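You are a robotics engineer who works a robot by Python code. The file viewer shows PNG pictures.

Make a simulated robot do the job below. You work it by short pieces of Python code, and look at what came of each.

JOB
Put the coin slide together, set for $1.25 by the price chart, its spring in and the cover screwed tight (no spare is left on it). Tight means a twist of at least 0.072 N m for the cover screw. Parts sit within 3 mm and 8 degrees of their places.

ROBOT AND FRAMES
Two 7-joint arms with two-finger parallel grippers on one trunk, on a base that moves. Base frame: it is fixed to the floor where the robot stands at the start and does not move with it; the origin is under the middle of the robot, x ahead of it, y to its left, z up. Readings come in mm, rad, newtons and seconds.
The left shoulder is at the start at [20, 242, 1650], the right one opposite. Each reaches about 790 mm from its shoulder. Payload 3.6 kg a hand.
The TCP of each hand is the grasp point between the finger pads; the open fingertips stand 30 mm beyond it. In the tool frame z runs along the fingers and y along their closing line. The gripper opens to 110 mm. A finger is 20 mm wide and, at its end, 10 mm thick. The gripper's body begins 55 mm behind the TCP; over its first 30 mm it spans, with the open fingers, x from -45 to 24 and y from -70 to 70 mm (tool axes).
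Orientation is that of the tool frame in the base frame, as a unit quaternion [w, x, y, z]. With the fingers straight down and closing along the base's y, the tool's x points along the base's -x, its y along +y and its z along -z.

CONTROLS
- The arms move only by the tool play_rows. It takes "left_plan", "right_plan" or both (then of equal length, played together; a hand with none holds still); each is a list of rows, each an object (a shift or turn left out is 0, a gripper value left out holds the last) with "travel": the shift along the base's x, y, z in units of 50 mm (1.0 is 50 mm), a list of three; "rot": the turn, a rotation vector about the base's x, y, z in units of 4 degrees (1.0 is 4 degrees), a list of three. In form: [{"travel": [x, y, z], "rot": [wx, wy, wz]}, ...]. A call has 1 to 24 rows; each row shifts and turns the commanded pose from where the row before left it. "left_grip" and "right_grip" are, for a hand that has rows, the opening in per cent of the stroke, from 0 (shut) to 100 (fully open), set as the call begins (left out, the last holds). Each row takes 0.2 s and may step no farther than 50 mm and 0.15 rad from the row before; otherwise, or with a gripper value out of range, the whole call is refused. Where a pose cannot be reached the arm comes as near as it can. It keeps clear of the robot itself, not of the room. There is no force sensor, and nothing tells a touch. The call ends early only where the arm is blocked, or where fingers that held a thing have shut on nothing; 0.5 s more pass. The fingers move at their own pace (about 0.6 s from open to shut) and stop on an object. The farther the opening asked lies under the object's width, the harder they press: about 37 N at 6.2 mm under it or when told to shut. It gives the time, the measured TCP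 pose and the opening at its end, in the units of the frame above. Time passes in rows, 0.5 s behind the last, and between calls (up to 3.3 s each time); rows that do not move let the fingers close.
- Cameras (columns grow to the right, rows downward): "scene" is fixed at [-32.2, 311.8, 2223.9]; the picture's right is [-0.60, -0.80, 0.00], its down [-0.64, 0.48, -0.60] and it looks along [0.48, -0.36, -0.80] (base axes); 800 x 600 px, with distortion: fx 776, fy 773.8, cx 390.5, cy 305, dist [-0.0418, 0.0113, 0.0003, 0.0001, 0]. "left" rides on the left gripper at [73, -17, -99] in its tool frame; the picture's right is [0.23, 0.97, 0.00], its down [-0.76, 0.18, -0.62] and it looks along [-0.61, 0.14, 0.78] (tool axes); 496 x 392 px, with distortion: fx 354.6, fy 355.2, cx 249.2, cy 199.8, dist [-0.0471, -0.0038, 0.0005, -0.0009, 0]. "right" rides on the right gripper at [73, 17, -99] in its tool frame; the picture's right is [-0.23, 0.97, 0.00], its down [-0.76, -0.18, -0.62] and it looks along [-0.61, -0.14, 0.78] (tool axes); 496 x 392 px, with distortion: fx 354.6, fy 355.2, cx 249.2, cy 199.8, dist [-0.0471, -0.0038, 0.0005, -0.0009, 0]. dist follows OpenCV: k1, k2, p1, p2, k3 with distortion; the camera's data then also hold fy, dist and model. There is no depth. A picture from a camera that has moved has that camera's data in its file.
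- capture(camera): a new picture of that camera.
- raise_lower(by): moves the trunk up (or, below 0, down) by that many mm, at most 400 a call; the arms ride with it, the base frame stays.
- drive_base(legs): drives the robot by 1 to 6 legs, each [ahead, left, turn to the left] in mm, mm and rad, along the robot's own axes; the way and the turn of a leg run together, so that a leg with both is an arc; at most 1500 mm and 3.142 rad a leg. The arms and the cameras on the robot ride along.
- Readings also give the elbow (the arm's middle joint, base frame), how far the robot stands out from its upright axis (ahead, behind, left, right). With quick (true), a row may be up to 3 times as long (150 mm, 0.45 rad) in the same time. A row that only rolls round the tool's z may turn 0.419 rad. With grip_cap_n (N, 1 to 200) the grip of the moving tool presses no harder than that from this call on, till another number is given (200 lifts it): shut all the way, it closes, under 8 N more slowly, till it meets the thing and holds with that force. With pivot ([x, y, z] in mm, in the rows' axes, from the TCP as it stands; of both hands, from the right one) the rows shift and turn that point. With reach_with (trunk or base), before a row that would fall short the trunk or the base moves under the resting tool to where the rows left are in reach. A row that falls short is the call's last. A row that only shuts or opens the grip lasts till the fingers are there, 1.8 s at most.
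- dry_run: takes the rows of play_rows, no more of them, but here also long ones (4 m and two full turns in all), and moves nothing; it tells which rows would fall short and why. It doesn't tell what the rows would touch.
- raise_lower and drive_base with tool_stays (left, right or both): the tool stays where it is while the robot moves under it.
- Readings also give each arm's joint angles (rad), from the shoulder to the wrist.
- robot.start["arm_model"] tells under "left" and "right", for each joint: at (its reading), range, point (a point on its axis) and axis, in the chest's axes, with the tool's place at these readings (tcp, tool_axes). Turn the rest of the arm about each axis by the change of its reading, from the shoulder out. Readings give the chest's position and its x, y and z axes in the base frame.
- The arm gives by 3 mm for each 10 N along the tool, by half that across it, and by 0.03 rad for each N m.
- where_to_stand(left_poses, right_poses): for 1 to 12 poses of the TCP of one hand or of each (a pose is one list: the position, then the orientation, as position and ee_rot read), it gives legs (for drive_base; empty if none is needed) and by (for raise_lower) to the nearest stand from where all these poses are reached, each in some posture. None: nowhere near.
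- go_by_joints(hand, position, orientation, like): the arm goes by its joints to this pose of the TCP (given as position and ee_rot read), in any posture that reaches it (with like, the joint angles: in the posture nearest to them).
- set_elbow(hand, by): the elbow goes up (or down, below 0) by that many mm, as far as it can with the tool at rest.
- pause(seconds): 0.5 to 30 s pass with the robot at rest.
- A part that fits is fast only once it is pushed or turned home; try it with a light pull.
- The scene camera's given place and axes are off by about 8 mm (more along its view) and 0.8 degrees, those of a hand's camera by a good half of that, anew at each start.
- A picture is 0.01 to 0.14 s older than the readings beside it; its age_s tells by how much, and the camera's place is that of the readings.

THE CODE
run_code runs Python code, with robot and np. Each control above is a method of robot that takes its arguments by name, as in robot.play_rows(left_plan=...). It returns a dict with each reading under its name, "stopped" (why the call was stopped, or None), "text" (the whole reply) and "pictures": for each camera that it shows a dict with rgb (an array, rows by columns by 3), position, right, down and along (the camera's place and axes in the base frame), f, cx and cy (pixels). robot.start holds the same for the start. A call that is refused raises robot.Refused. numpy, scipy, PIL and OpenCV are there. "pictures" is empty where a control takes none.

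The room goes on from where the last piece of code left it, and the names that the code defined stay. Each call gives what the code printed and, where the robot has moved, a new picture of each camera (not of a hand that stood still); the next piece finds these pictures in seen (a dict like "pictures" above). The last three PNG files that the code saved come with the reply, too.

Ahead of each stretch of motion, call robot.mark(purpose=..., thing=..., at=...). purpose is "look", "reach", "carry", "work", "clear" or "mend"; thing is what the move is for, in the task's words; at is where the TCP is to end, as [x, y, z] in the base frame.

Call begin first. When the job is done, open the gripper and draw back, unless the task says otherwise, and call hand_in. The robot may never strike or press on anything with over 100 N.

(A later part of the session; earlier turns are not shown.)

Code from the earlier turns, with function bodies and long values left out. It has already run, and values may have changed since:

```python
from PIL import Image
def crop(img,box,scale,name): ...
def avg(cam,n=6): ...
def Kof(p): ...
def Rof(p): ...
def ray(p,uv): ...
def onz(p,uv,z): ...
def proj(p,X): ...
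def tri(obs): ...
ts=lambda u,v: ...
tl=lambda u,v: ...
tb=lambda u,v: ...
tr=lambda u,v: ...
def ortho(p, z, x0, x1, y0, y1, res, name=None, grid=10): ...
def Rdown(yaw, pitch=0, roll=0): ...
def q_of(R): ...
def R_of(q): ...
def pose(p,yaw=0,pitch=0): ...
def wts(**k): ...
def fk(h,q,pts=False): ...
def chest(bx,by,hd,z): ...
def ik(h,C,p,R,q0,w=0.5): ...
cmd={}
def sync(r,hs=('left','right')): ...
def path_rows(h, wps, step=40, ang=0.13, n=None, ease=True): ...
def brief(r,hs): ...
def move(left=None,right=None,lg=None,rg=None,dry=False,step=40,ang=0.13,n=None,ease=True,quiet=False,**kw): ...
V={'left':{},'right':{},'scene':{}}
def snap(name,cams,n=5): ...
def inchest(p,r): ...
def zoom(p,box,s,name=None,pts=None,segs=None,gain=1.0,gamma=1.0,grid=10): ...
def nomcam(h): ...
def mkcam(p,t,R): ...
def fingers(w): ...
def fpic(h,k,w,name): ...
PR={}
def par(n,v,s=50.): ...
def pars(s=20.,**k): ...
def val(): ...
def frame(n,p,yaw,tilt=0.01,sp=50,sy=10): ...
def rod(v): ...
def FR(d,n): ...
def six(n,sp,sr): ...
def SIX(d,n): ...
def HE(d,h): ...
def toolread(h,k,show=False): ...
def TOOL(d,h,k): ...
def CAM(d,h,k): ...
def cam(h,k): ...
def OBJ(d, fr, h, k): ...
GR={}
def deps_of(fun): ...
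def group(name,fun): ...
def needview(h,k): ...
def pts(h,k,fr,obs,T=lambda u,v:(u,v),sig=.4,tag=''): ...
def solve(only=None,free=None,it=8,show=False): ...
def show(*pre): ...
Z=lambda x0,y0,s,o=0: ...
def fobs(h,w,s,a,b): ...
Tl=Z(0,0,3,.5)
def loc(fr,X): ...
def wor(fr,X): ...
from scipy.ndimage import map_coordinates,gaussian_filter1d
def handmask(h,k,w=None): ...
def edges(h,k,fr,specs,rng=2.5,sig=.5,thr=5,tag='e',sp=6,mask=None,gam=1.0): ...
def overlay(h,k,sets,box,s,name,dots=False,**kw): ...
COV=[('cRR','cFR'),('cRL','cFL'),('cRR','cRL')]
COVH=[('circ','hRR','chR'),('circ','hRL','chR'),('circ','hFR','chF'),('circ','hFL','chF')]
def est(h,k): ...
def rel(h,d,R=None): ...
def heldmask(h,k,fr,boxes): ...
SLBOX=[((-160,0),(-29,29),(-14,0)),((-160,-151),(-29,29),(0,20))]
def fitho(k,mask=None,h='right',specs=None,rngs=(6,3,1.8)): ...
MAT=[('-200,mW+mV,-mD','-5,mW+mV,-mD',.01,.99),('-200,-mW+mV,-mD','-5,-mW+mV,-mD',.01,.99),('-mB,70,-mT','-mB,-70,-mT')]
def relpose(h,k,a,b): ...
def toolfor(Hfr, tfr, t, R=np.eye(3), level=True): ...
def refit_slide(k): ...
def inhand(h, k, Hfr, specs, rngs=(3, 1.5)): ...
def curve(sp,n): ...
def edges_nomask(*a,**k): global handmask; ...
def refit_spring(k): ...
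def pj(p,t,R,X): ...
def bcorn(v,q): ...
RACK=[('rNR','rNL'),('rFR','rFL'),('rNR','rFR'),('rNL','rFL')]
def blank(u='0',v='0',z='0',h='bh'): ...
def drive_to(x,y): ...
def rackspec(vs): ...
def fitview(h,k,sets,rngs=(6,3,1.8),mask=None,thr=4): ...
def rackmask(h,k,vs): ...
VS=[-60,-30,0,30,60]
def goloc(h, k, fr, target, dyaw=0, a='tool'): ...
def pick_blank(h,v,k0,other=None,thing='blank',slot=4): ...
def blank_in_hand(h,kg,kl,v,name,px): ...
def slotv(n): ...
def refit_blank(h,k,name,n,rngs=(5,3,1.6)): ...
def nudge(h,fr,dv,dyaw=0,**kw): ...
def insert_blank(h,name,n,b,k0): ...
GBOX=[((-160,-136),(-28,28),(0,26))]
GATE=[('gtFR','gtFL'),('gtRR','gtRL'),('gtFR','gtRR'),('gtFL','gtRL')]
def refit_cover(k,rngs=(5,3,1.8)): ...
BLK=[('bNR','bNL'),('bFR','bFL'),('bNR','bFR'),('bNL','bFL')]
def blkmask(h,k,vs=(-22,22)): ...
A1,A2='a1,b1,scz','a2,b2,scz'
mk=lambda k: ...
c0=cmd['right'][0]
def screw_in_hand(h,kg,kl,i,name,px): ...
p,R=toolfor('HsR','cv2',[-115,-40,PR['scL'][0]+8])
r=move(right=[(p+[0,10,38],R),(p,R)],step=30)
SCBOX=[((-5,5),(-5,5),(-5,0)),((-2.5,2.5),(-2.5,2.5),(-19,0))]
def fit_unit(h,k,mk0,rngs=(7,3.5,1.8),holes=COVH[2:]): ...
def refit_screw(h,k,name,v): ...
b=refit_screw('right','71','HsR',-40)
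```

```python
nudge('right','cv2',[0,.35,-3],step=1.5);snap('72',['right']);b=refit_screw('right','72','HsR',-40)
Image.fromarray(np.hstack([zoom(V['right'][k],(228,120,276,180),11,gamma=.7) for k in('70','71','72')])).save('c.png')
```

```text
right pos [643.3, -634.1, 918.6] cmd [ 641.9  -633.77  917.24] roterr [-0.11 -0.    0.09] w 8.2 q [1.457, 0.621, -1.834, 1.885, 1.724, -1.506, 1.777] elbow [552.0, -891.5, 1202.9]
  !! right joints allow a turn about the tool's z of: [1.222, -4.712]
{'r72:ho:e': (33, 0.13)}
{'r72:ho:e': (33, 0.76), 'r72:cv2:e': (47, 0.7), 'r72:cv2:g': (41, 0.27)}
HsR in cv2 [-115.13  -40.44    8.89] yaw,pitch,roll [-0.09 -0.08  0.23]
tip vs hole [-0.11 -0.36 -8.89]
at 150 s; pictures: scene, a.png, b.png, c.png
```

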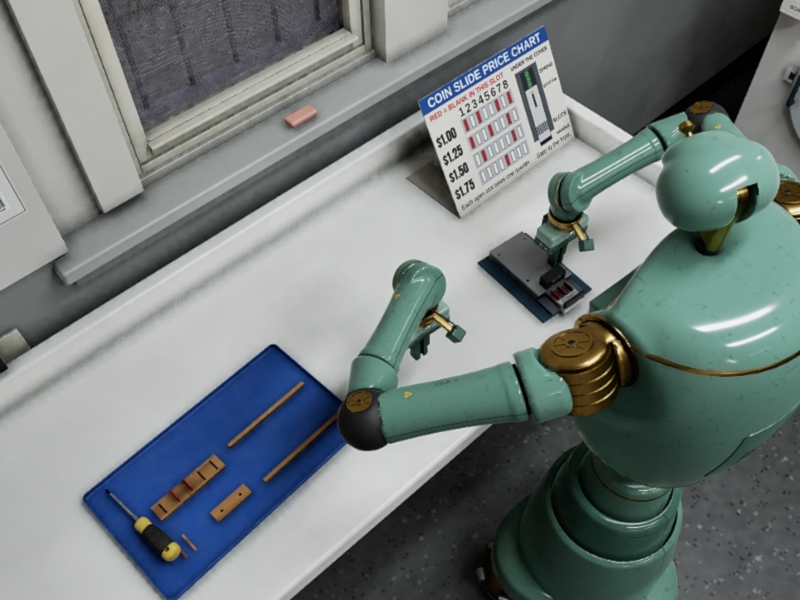

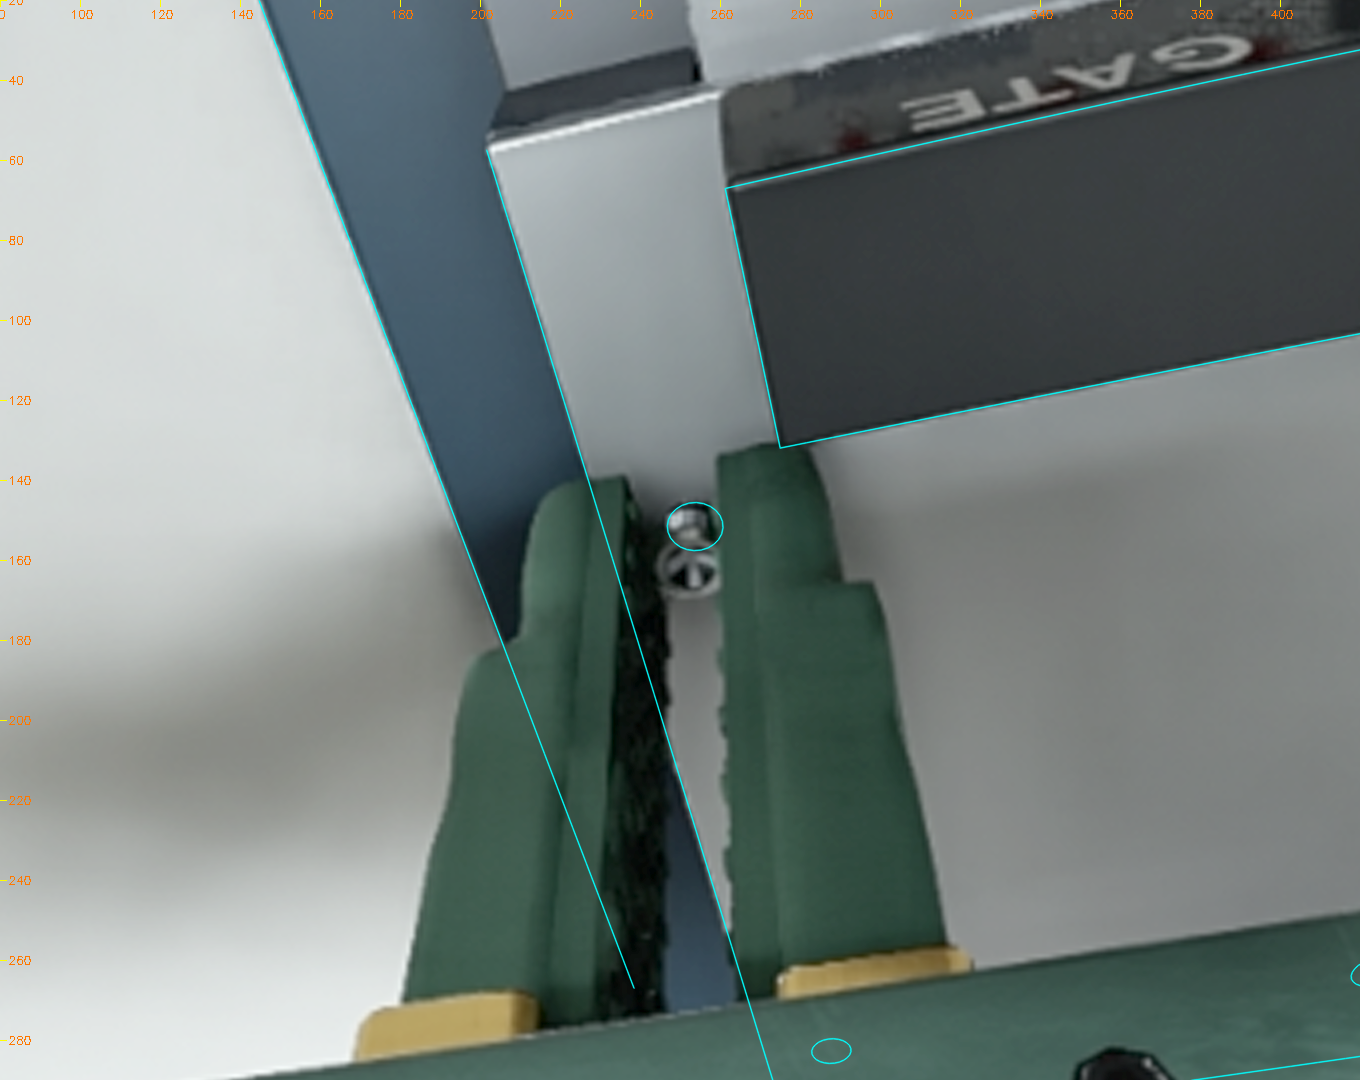

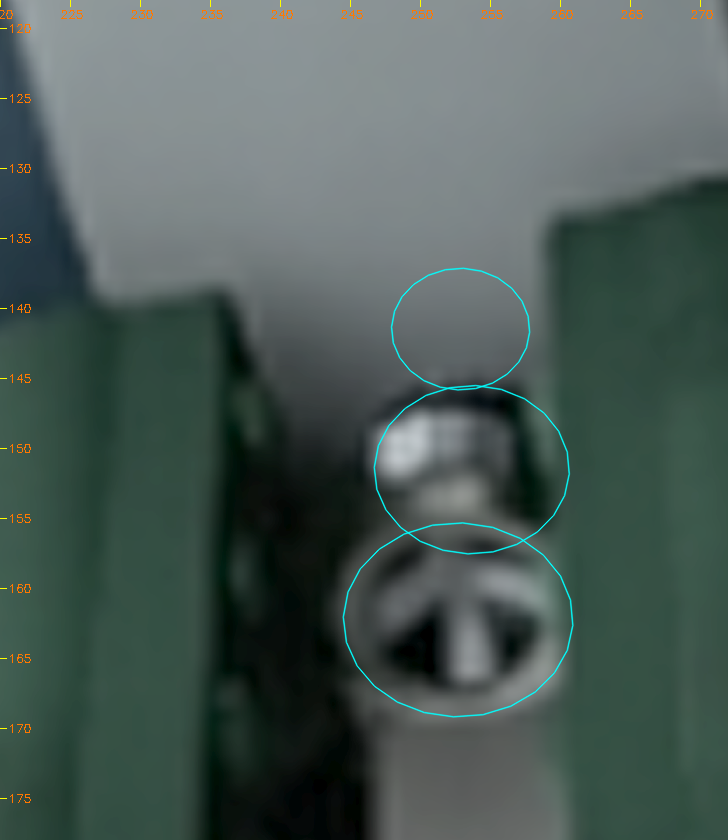

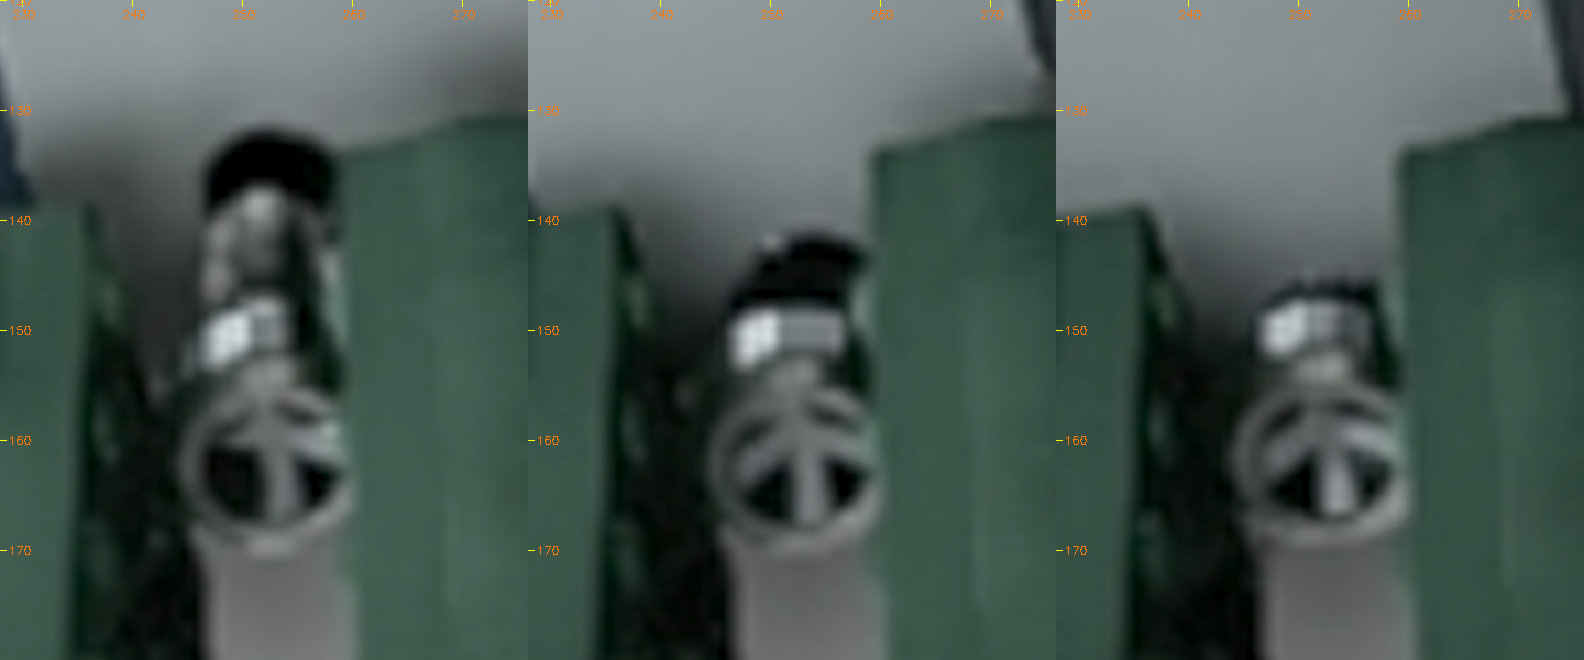

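```python
nudge('right','cv2',[0,0,-1.8],step=1.5);snap('73',['right']);b=refit_screw('right','73','HsR',-40)
robot.mark(purpose='clear',thing='right cover screw',at=[640,-800,985])
r=move(right=rel('right',[0,0,0]),rg=16,quiet=True,grip_cap_n=200);snap('74',['right'])
r=move(right=rel('right',[0,0,45]),step=20,quiet=True);snap('75',['right'])
for k in('74','75'): fit_unit('right',k,lambda:heldmask('right',k,'cv2',[((-120,-110),(-45,-35),(0,9))]));relpose('right',k,'tool','cv2')
ims=[]
for k in('73','74','75'):
    c=cam('right',k);u,v=proj(c,wor('cv2',[-115,-40,4]))[0].astype(int);print(u-22,v-22);ims.append(zoom(c,(u-22,v-22,u+22,v+22),12,gamma=.7,pts=proj(c,wor('cv2',[[-115,-40.3,z] for z in(0,4,8)]))))
Image.fromarray(np.hstack(ims)).save('c.png')
```

```text
right pos [643.3, -634.1, 918.6] cmd [ 641.9  -633.77  915.44] roterr [-0.11 -0.    0.09] w 8.2 q [1.456, 0.62, -1.834, 1.881, 1.724, -1.506, 1.775] elbow [549.2, -889.8, 1203.3]
  !! right joints allow a turn about the tool's z of: [1.222, -4.712]
{'r73:ho:e': (33, 0.13)}
{'r73:ho:e': (33, 0.74), 'r73:cv2:e': (47, 0.74), 'r73:cv2:g': (41, 0.29)}
HsR in cv2 [-115.12  -40.42    8.88] yaw,pitch,roll [-0.1  -0.09  0.21]
tip vs hole [-0.09 -0.36 -8.9 ]
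{'r74:ho:e': (32, 0.09)}
{'r74:ho:e': (32, 0.81), 'r74:cv2:e': (56, 0.71), 'r74:cv2:g': (39, 0.32)}
tool in cv2 [-114.3   -39.97   31.18] yaw,pitch,roll [-0.06 -0.02 -0.4 ]
{'r75:ho:e': (32, 0.15)}
{'r75:ho:e': (32, 0.47), 'r75:cv2:e': (83, 0.54), 'r75:cv2:g': (33, 0.53)}
tool in cv2 [-114.4   -39.42   75.63] yaw,pitch,roll [ 0.02 -0.12 -0.34]
231 134
230 135
229 90
at 153 s; pictures: scene, right, a.png, b.png, c.png
```

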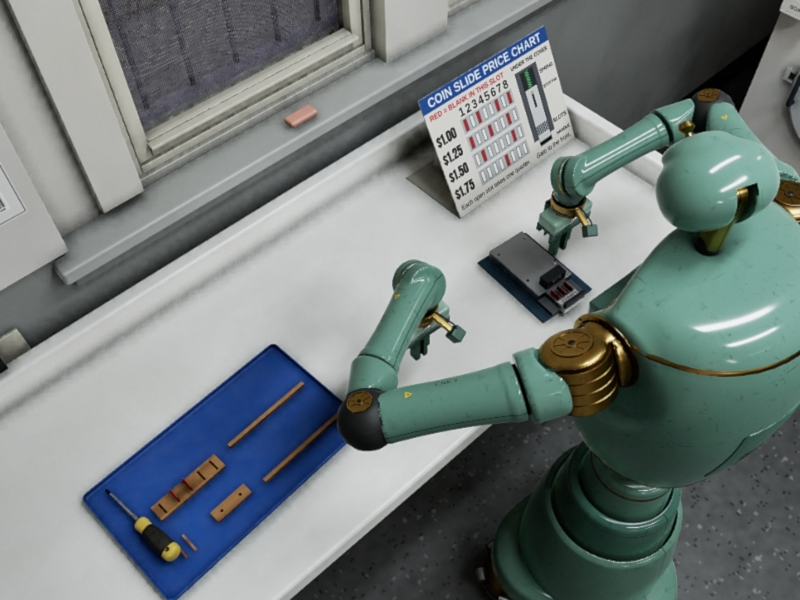

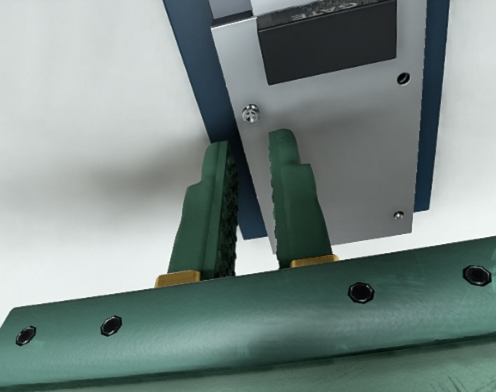

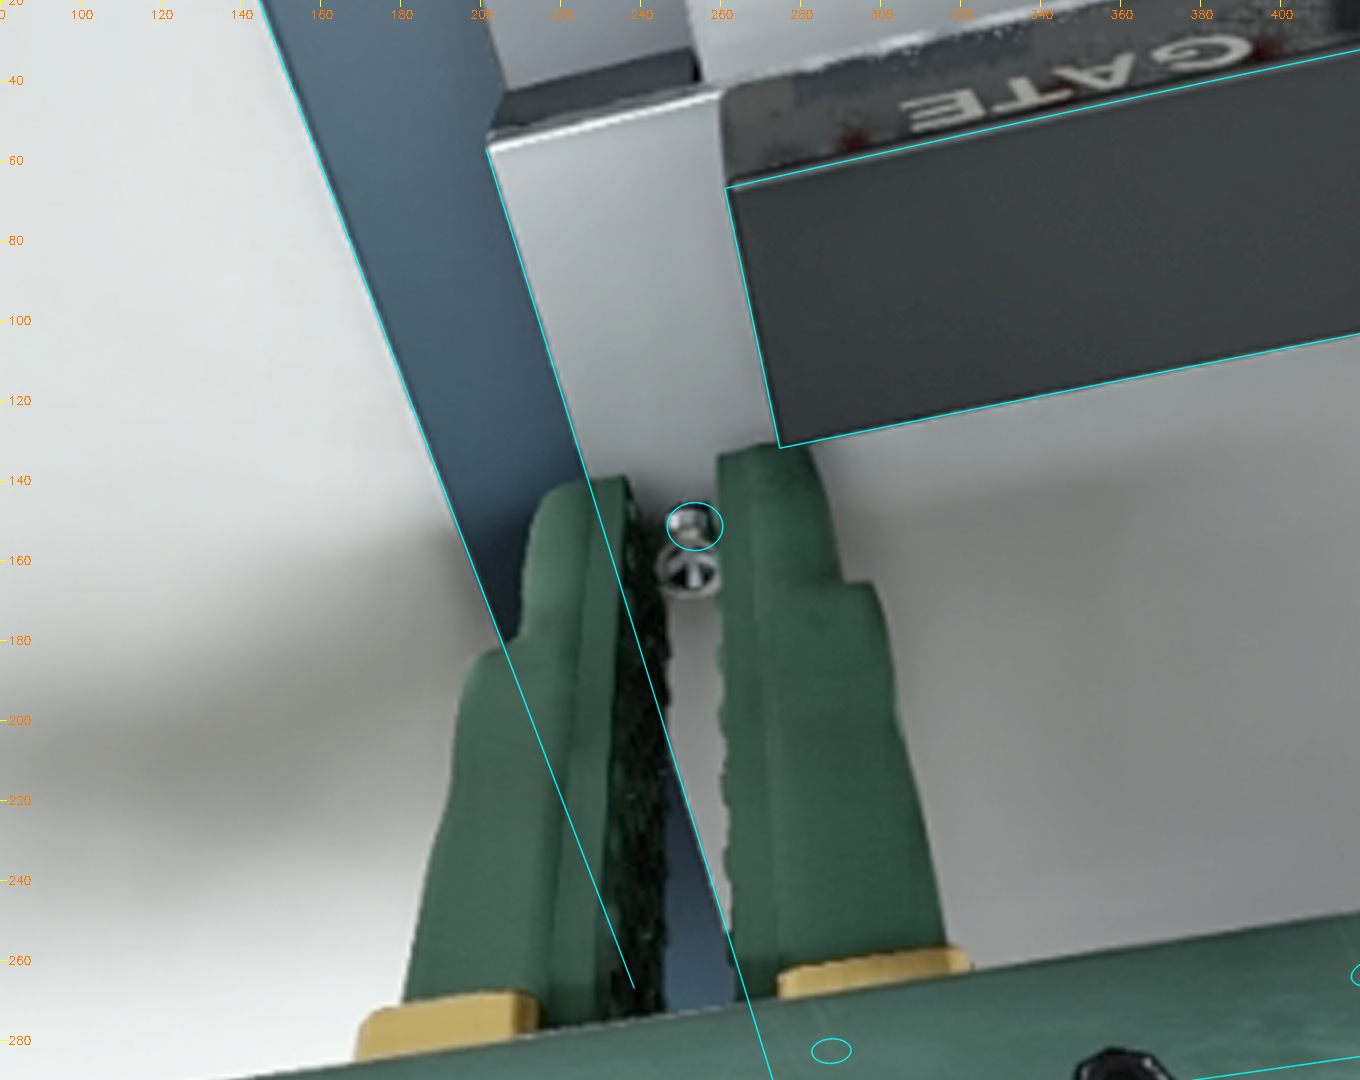

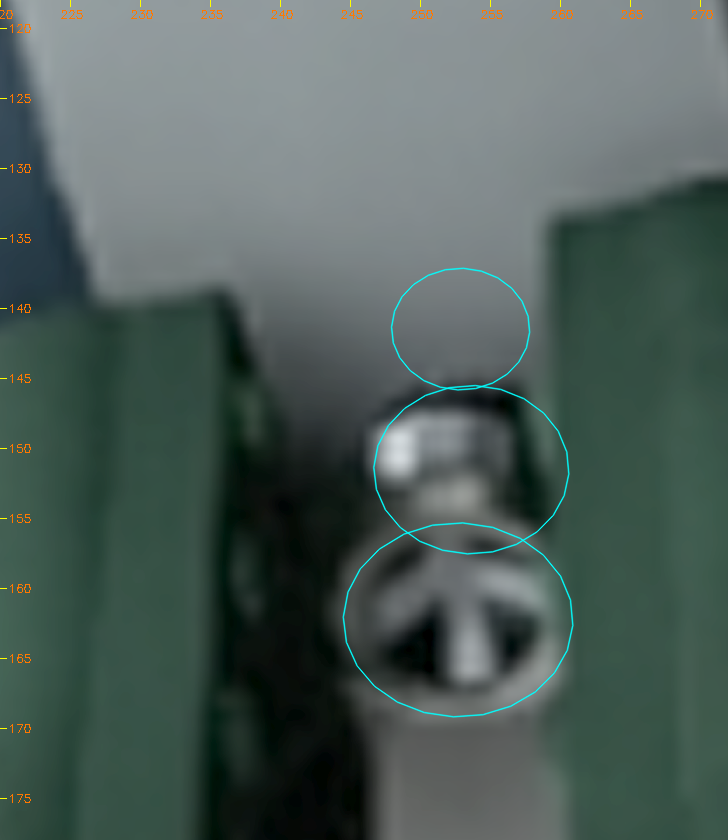

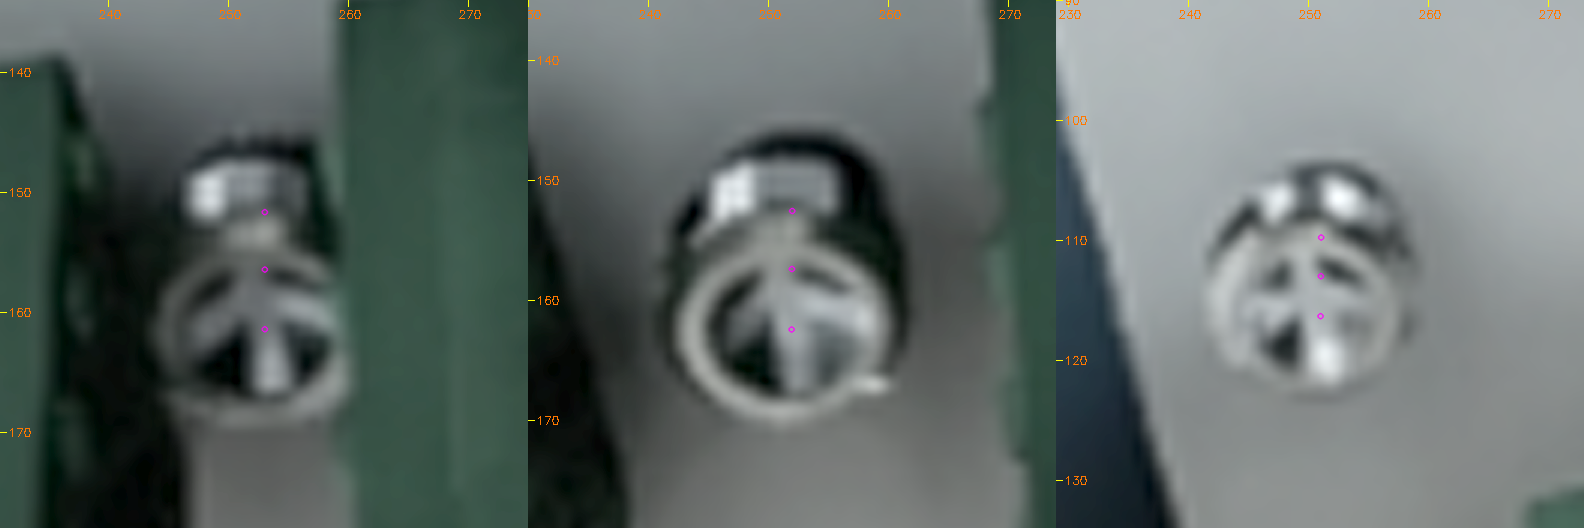

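```python
p,R=toolfor('HsL','cv2',[-115,40.3,PR['scL'][0]+9])
robot.mark(purpose='carry',thing='left cover screw',at=(p-[0,0,18]).tolist())
r=move(left=[(p+[0,20,38],R),(p,R)],right=[([640,-690,985],None),([630,-790,985],None)],rg=60,step=36);snap('76',['left'])
b=refit_screw('left','76','HsL',40)
assert np.abs(b[:2]).max()<3
nudge('left','cv2',[-b[0]*.85,(-.4-b[1])*.85,1.8-b[2]],step=3);snap('77',['left']);b=refit_screw('left','77','HsL',40)
```

```text
left pos [641.7, -553.4, 937.1] cmd [ 643.39 -553.8   936.23] roterr [ 0.23 -0.12  0.09] w 8.2 q [1.269, 0.021, -1.545, 1.459, 1.778, -1.878, 2.03] elbow [576.0, -271.1, 1142.4]
right pos [629.9, -788.6, 985.6] cmd [ 630. -790.  985.] roterr [-0.23  0.   -0.02] w 59.7 q [1.597, 1.122, -1.794, 2.061, 1.887, -1.6, 1.447] elbow [448.2, -1003.5, 1247.3]
  !! left joints allow a turn about the tool's z of: [5.061, -1.047]
  !! right joints allow a turn about the tool's z of: [1.571, -4.538]
{'l76:ho:e': (34, 0.15)}
{'l76:ho:e': (34, 0.42), 'l76:cv2:e': (56, 0.88), 'l76:cv2:g': (40, 0.25)}
HsL in cv2 [-117.23   40.38   27.65] yaw,pitch,roll [ 0.2  -1.03 -1.38]
tip vs hole [-1.91 -0.05  9.87]
left pos [643.9, -553.4, 927.9] cmd [ 645.01 -554.11  928.16] roterr [ 0.23 -0.12  0.09] w 8.2 q [1.251, 0.014, -1.546, 1.435, 1.756, -1.862, 2.007] elbow [574.9, -274.3, 1141.1]
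  !! left joints allow a turn about the tool's z of: [5.061, -1.047]
{'l77:ho:e': (31, 0.16)}
{'l77:ho:e': (31, 0.57), 'l77:cv2:e': (55, 1.09), 'l77:cv2:g': (42, 0.26)}
HsL in cv2 [-115.23   39.85   19.22] yaw,pitch,roll [ 0.21 -0.98 -1.39]
tip vs hole [ 0.08 -0.58  1.45]
at 158 s; pictures: scene, right, left, a.png, b.png
```

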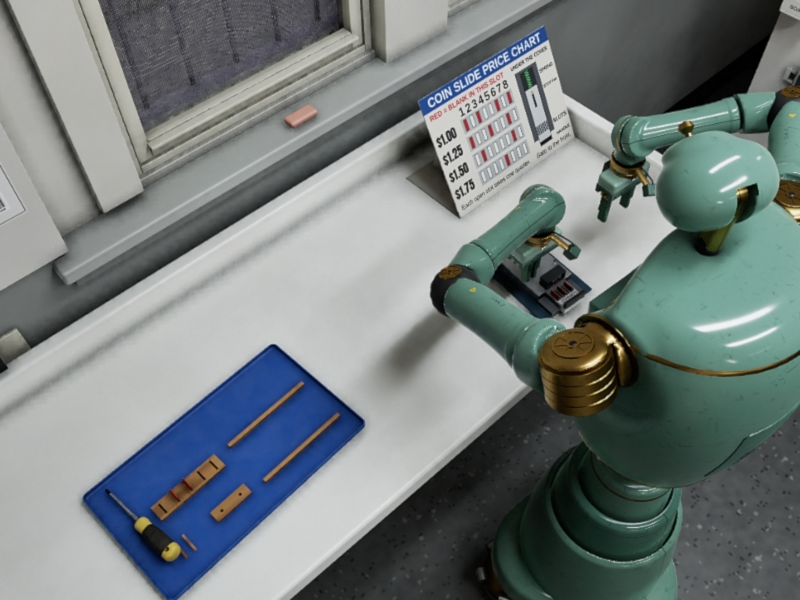

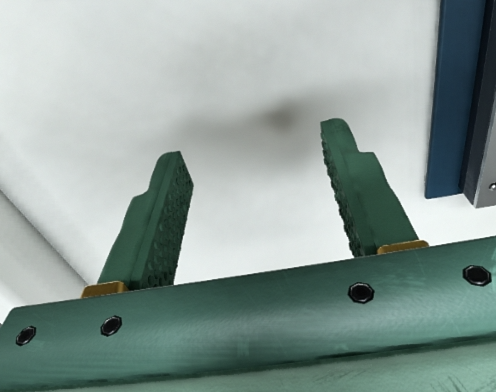

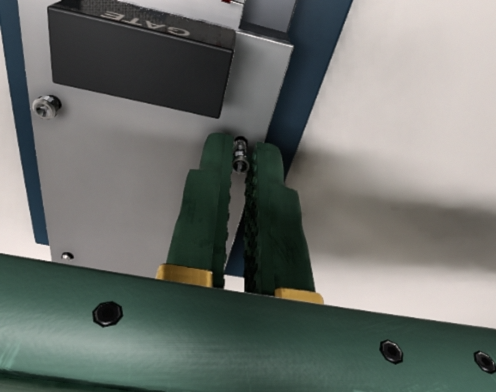

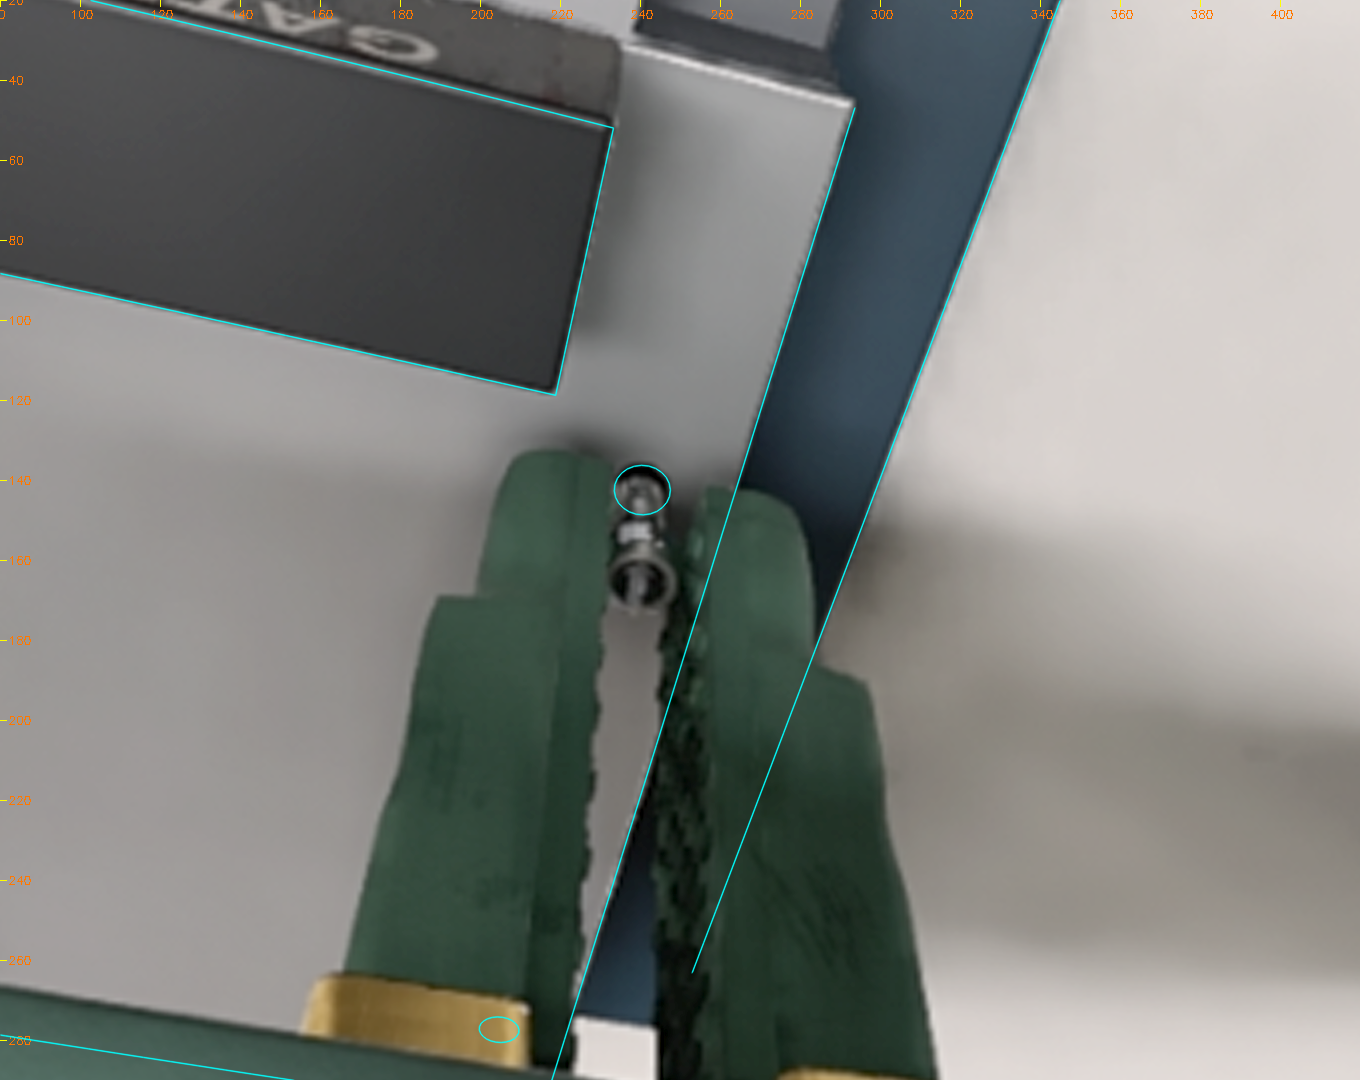

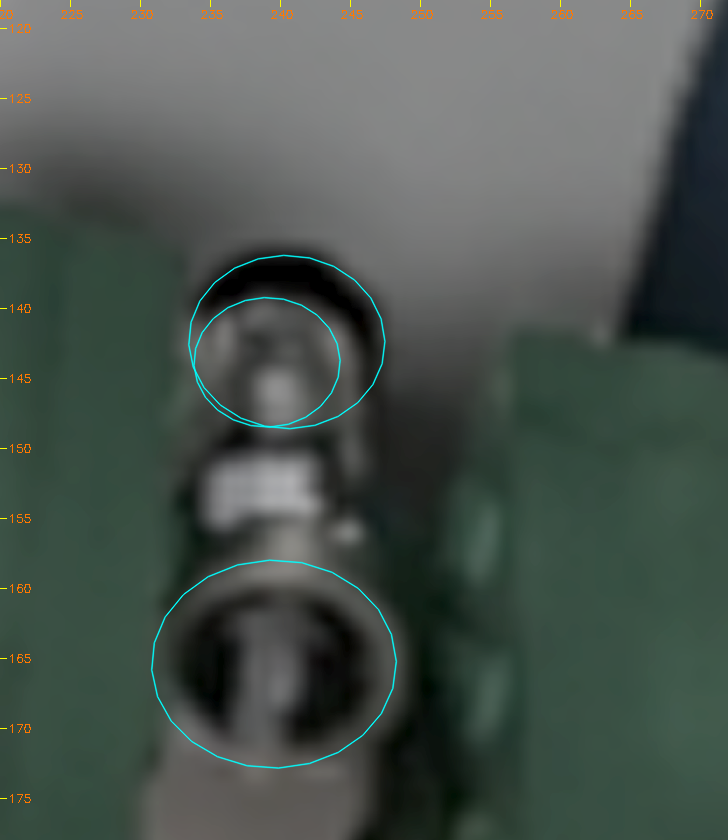

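```python
nudge('left','cv2',[0,-.1,-11.0],step=2.5);snap('78',['left']);b=refit_screw('left','78','HsL',40)
assert b[2]<-7.8
robot.mark(purpose='clear',thing='left cover screw',at=[645,-554,965])
r=move(left=rel('left',[0,0,0]),lg=16,quiet=True,grip_cap_n=200);snap('79',['left'])
r=move(left=rel('left',[0,0,50]),step=20,quiet=True);snap('80',['left','scene'])
SCM=[((-120,-110),(-45,-35),(0,9)),((-120,-110),(35,45),(0,9))]
for k in('79','80'): fit_unit('left',k,lambda:heldmask('left',k,'cv2',SCM));relpose('left',k,'tool','cv2')
def headpics(lst,name,s=10,w=20,gamma=.7):
    ims=[]
    for h,k,v_ in lst:
        c=cam(h,k);u,v=proj(c,wor('cv2',[-115,v_,4]))[0].astype(int);print(h,k,v_,u-w,v-w);ims.append(zoom(c,(u-w,v-w,u+w,v+w),s,gamma=gamma,pts=proj(c,wor('cv2',[[-115,v_-.4,z] for z in(0,4,8)]))))
    while len(ims)%4 and len(ims)>4: ims.append(ims[0]*0)
    Image.fromarray(np.vstack([np.hstack(ims[i:i+4]) for i in range(0,len(ims),4)])).save(name)
headpics([('left','78',40),('left','79',40),('left','80',40),('left','80',-40),('left','79',-40),('left','76',-40),('right','74',-40),('right','75',-40)],'c.png')
```

```text
left pos [645.0, -554.3, 918.4] cmd [ 645.01 -554.21  917.16] roterr [ 0.11 -0.12  0.09] w 8.2 q [1.232, 0.012, -1.552, 1.417, 1.726, -1.841, 1.988] elbow [572.2, -277.6, 1139.2]
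  !! left joints allow a turn about the tool's z of: [4.887, -1.047]
{'l78:ho:e': (25, 0.15)}
{'l78:ho:e': (25, 0.56), 'l78:cv2:e': (51, 1.01), 'l78:cv2:g': (45, 0.22)}
HsL in cv2 [-114.86   39.63    9.23] yaw,pitch,roll [ 0.24 -0.86 -1.48]
tip vs hole [ 0.41 -0.82 -8.55]
{'l79:ho:e': (23, 0.17)}
{'l79:ho:e': (23, 0.47), 'l79:cv2:e': (39, 0.44), 'l79:cv2:g': (43, 0.19)}
tool in cv2 [-114.41   40.23   32.42] yaw,pitch,roll [ 0.25 -0.01  0.25]
{'l80:ho:e': (33, 0.18)}
{'l80:ho:e': (33, 0.19), 'l80:cv2:e': (63, 0.43), 'l80:cv2:g': (31, 0.36)}
tool in cv2 [-114.57   40.35   82.47] yaw,pitch,roll [ 0.17 -0.26  0.21]
left 78 40 220 138
left 79 40 218 139
left 80 40 220 88
left 80 -40 62 53
left 79 -40 15 97
left 76 -40 36 82
right 74 -40 232 137
right 75 -40 231 92
at 161 s; pictures: scene, left, a.png, b.png, c.png
```

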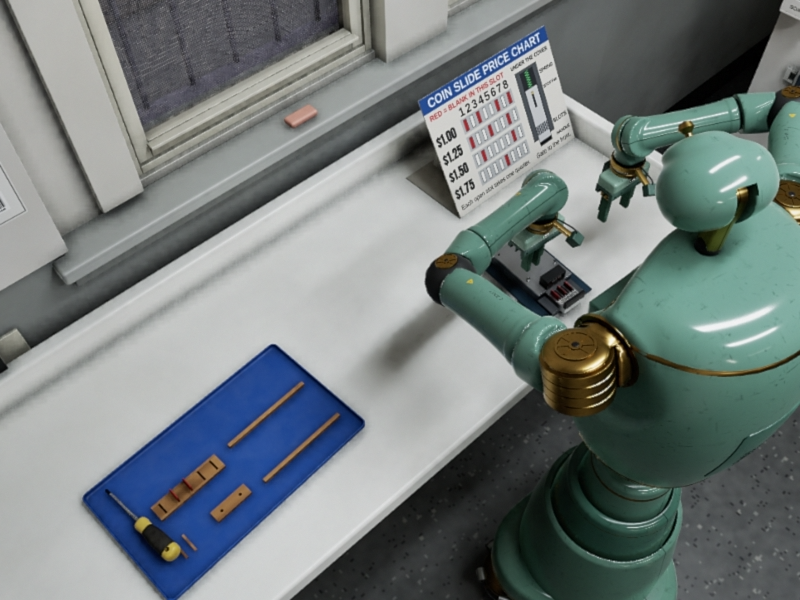

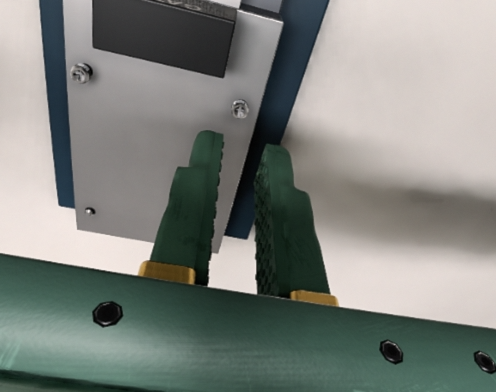

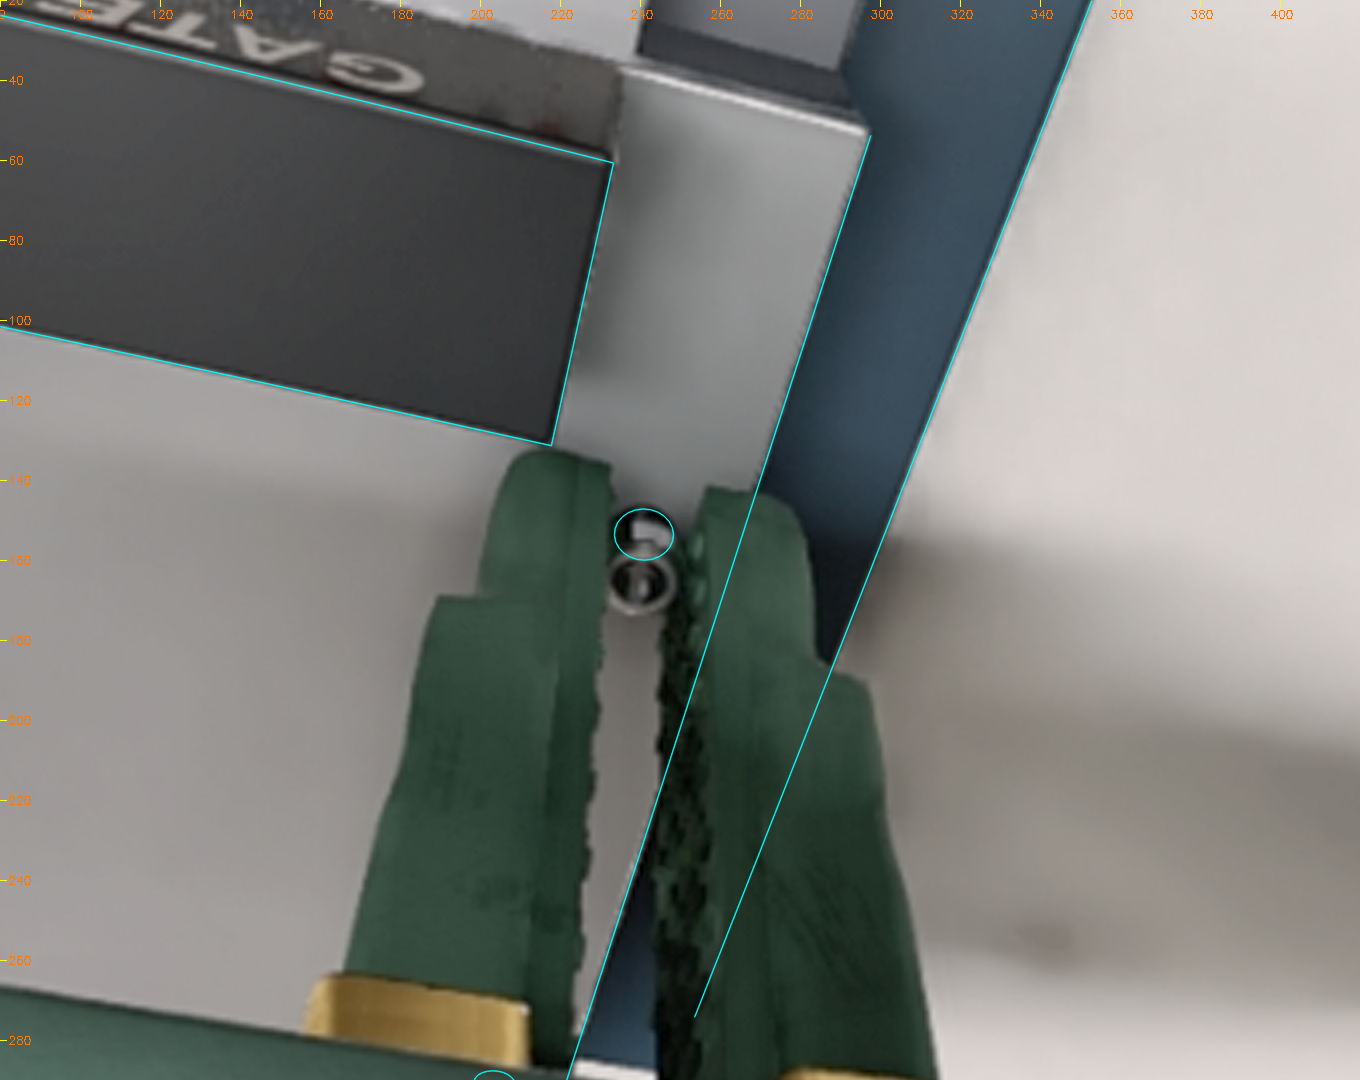

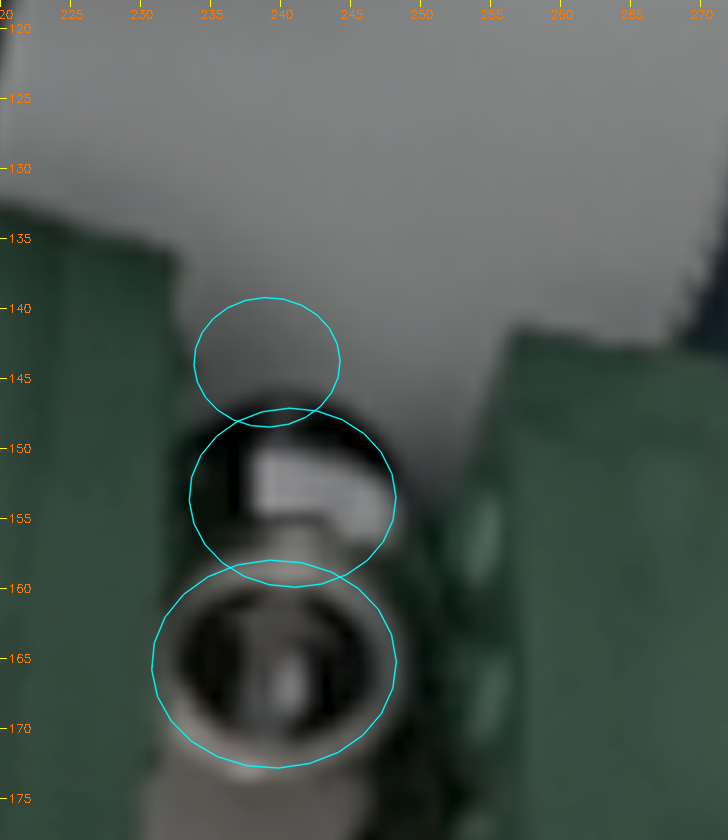

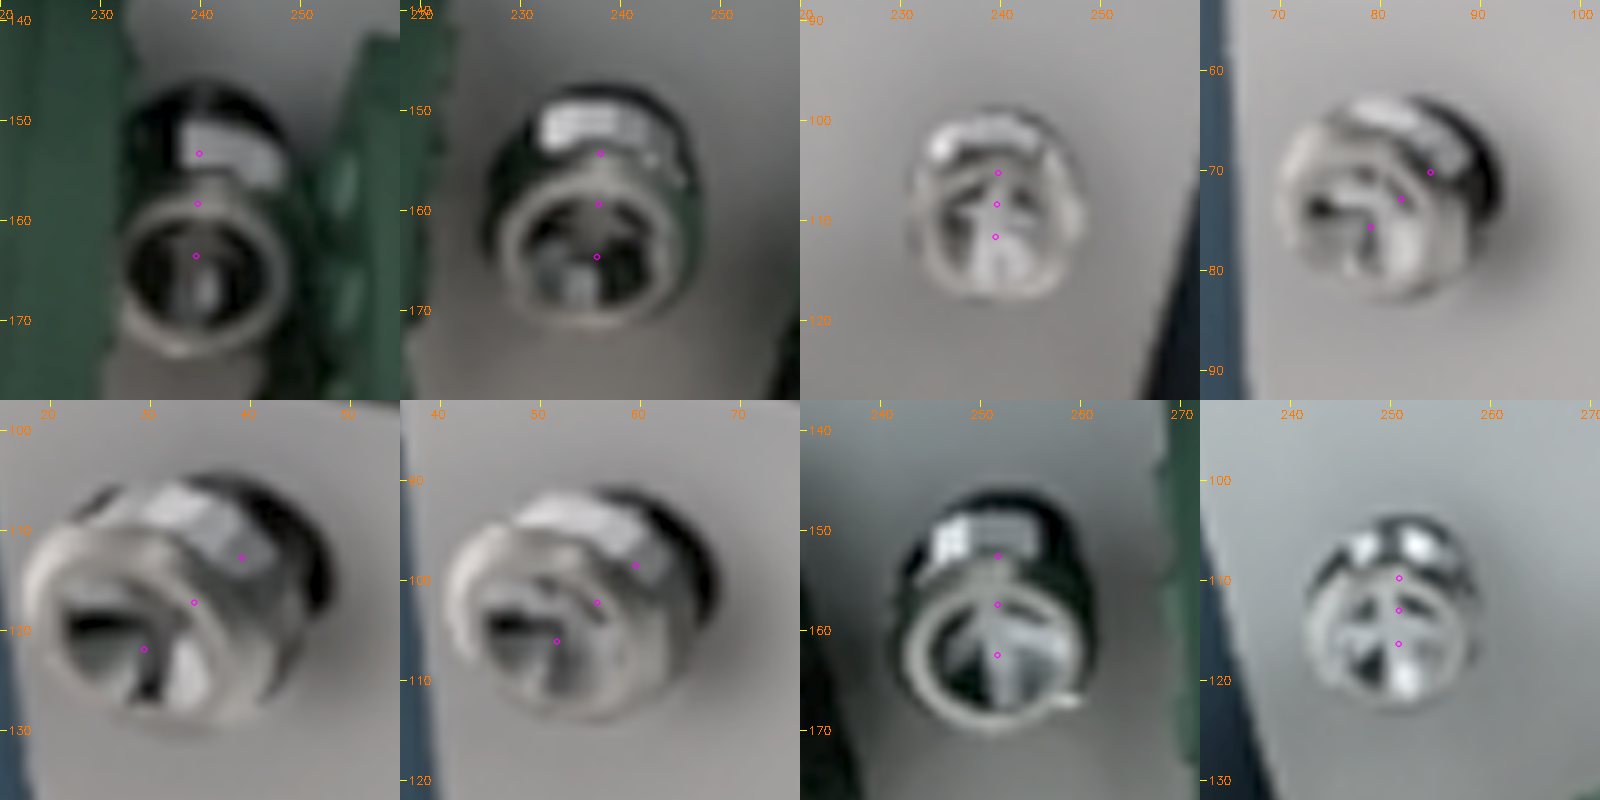

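```python
for h,ks in(('left',('76','77','78')),):
    for k in ks: fit_unit(h,k,lambda:heldmask(h,k,'cv2',SCM[:1])|heldmask(h,k,'HsL',SCBOX),rngs=(2,))
frame('dr',[585,350.5,869],11.7,tilt=5,sp=10,sy=3);par('dr_rx',0,.01);par('dr_ry',3,3);par('drL',204,5)
ST={10:15,16:16.3,24:16.7,32:16.7,40:16.5,48:16,56:15,64:14,72:13,80:12.8,88:13.5,94:13.5}
for s_,r_ in ST.items(): par(f'rr{s_}',r_,1.5)
par('rsh',2.7,.5)
STN=[(s_,f'rr{s_}') for s_ in ST]+[(s_,'rsh') for s_ in range(112,190,6)]
def silpts(d,h,k,fr,st):
    t,R=OBJ(d,fr,h,k);c,Rc=CAM(d,h,k);C=t+np.array([s[0] for s in st])[:,None]*R[:,0]
    n=np.cross(R[:,0],t-c);n/=np.linalg.norm(n);r=np.array([d[s[1]]*s[2] for s in st])[:,None]
    m=np.cross(n,R[:,0]);D=(c-t)@m;m*=np.sign(D);q=np.abs(r)/abs(D)
    return pj(V[h][k],c,Rc,C+r*np.sqrt(1-q*q)*n+np.abs(r)*q*m),pj(V[h][k],c,Rc,C)
def sil(h,k,fr,rng=3,stn=None,mask=None,thr=4,nomask=False):
    needview(h,k);st=[(s,r,g) for s,r in (stn or STN) for g in(-1,1)];d=val();uv,cc=silpts(d,h,k,fr,st);p=V[h][k];m=handmask(h,k)*(not nomask)
    if mask is not None: m=m|mask
    ax=cc[-1]-cc[0];ax/=np.linalg.norm(ax);nm=np.array([-ax[1],ax[0]]);s=np.arange(-rng-1,rng+1.01,.1);ok=[];me=[];img=p['rgb'].astype(float)
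    for i,(u,v) in enumerate(uv):
        if not(3<u<m.shape[1]-4 and 3<v<m.shape[0]-4) or m[int(v),int(u)]: continue
        Q=uv[i]+s[:,None,None]*nm+np.linspace(-2,2,5)[None,:,None]*ax
        pr=np.stack([map_coordinates(img[...,c],[Q[...,1],Q[...,0]],order=1,mode='nearest').mean(1) for c in range(3)],1)
        g=np.sqrt(((gaussian_filter1d(pr,5,axis=0,order=1)*10)**2).mean(1));j=10+np.argmax(g[10:-10]*(1-.3*(s[10:-10]/rng)**2))
        if g[j]<thr or j<=10 or j>=len(s)-11: continue
        ok.append(st[i]);me.append(uv[i]+s[j]*nm)
    if not ok: return
    me=np.array(me);group(f'{h[0]}{k}:{fr}:sil',lambda d:(silpts(d,h,k,fr,ok)[0]-me)@nm/.6);p.setdefault('me',{})[fr]=me
def silpic(h,k,fr,box,s,name=None,**kw):
    d=val();t,R=OBJ(d,fr,h,k)
    return zoom(V[h][k],box,s,name,segs=[silpts(d,h,k,fr,[(a,b,g) for a,b in STN])[0] for g in(-1,1)],pts=pj(V[h][k],*CAM(d,h,k),t+np.array([[0],[d['drL']]])*R[:,0]),**kw)
fitview('left','65',[('rack',RACK)],mask=rackmask('left','65',VS));fitview('left','64',[('blk',BLK),('rack',RACK)],mask=lambda:blkmask('left','64')()|rackmask('left','64',VS)());fitview('left','49',[('rack',RACK)],mask=rackmask('left','49',VS));fitview('left','29',[('rack',RACK)],mask=rackmask('left','29',[-60,0,30,60]))
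TIP='drL,0,0'
pts('left','2','dr',{TIP:Tl(1041,785)});pts('left','3','dr',{TIP:Tl(976,612)});pts('left','4','dr',{TIP:(1442/3,115/3)})
par('dr_x',585,.3)
DV=[('left',k) for k in('2','3','4','26','29','46','49','61','62','64','65')]
for rg in(4,2.5,1.8):
    for h,k in DV: sil(h,k,'dr',rg)
    solve(only=lambda g:':dr' in g,free=lambda n:n.startswith(('dr','rr','rsh')))
show('dr','rr','rsh')
Image.fromarray(np.hstack([silpic('left','65','dr',(60,20,190,280),4),silpic('left','64','dr',(345,100,496,360),4),silpic('left','3','dr',(300,0,410,260),4)])).save('a.png')
```

```text
{'l76:ho:e': (34, 0.42), 'l76:cv2:e': (56, 0.89), 'l76:cv2:g': (40, 0.25)}
{'l76:ho:e': (34, 0.32), 'l76:cv2:e': (39, 0.4), 'l76:cv2:g': (40, 0.19)}
{'l77:ho:e': (31, 0.54), 'l77:cv2:e': (55, 1.09), 'l77:cv2:g': (42, 0.26)}
{'l77:ho:e': (31, 0.43), 'l77:cv2:e': (35, 0.6), 'l77:cv2:g': (42, 0.19)}
{'l78:ho:e': (25, 0.56), 'l78:cv2:e': (51, 1.01), 'l78:cv2:g': (45, 0.22)}
{'l78:ho:e': (25, 0.49), 'l78:cv2:e': (31, 0.5), 'l78:cv2:g': (45, 0.18)}
{'l65:HsL': (4, 0.65), 'l65:rack:e': (26, 0.24)}
{'l64:blk:e': (42, 0.17), 'l64:rack:e': (19, 0.17)}
{'l49:Hb4': (6, 0.29), 'l49:rack:e': (69, 0.14)}
{'l29:Hb1': (6, 0.95), 'l29:rack:e': (55, 0.15)}
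dr_x=585.00±0.30  dr_y=348.00±0.10  dr_z=869.85±0.13  dr_yaw=12.61±0.05  dr_ry=2.93±0.08  drL=205.60±0.48
rr10=16.72±0.11  rr16=16.91±0.11  rr24=16.58±0.11  rr32=16.61±0.10  rr40=16.74±0.10  rr48=16.49±0.10  rr56=16.32±0.10  rr64=15.48±0.09  rr72=14.21±0.10  rr80=13.11±0.10  rr88=13.06±0.09  rr94=13.86±0.10
rsh=2.36±0.04
at 161 s; pictures: a.png
```

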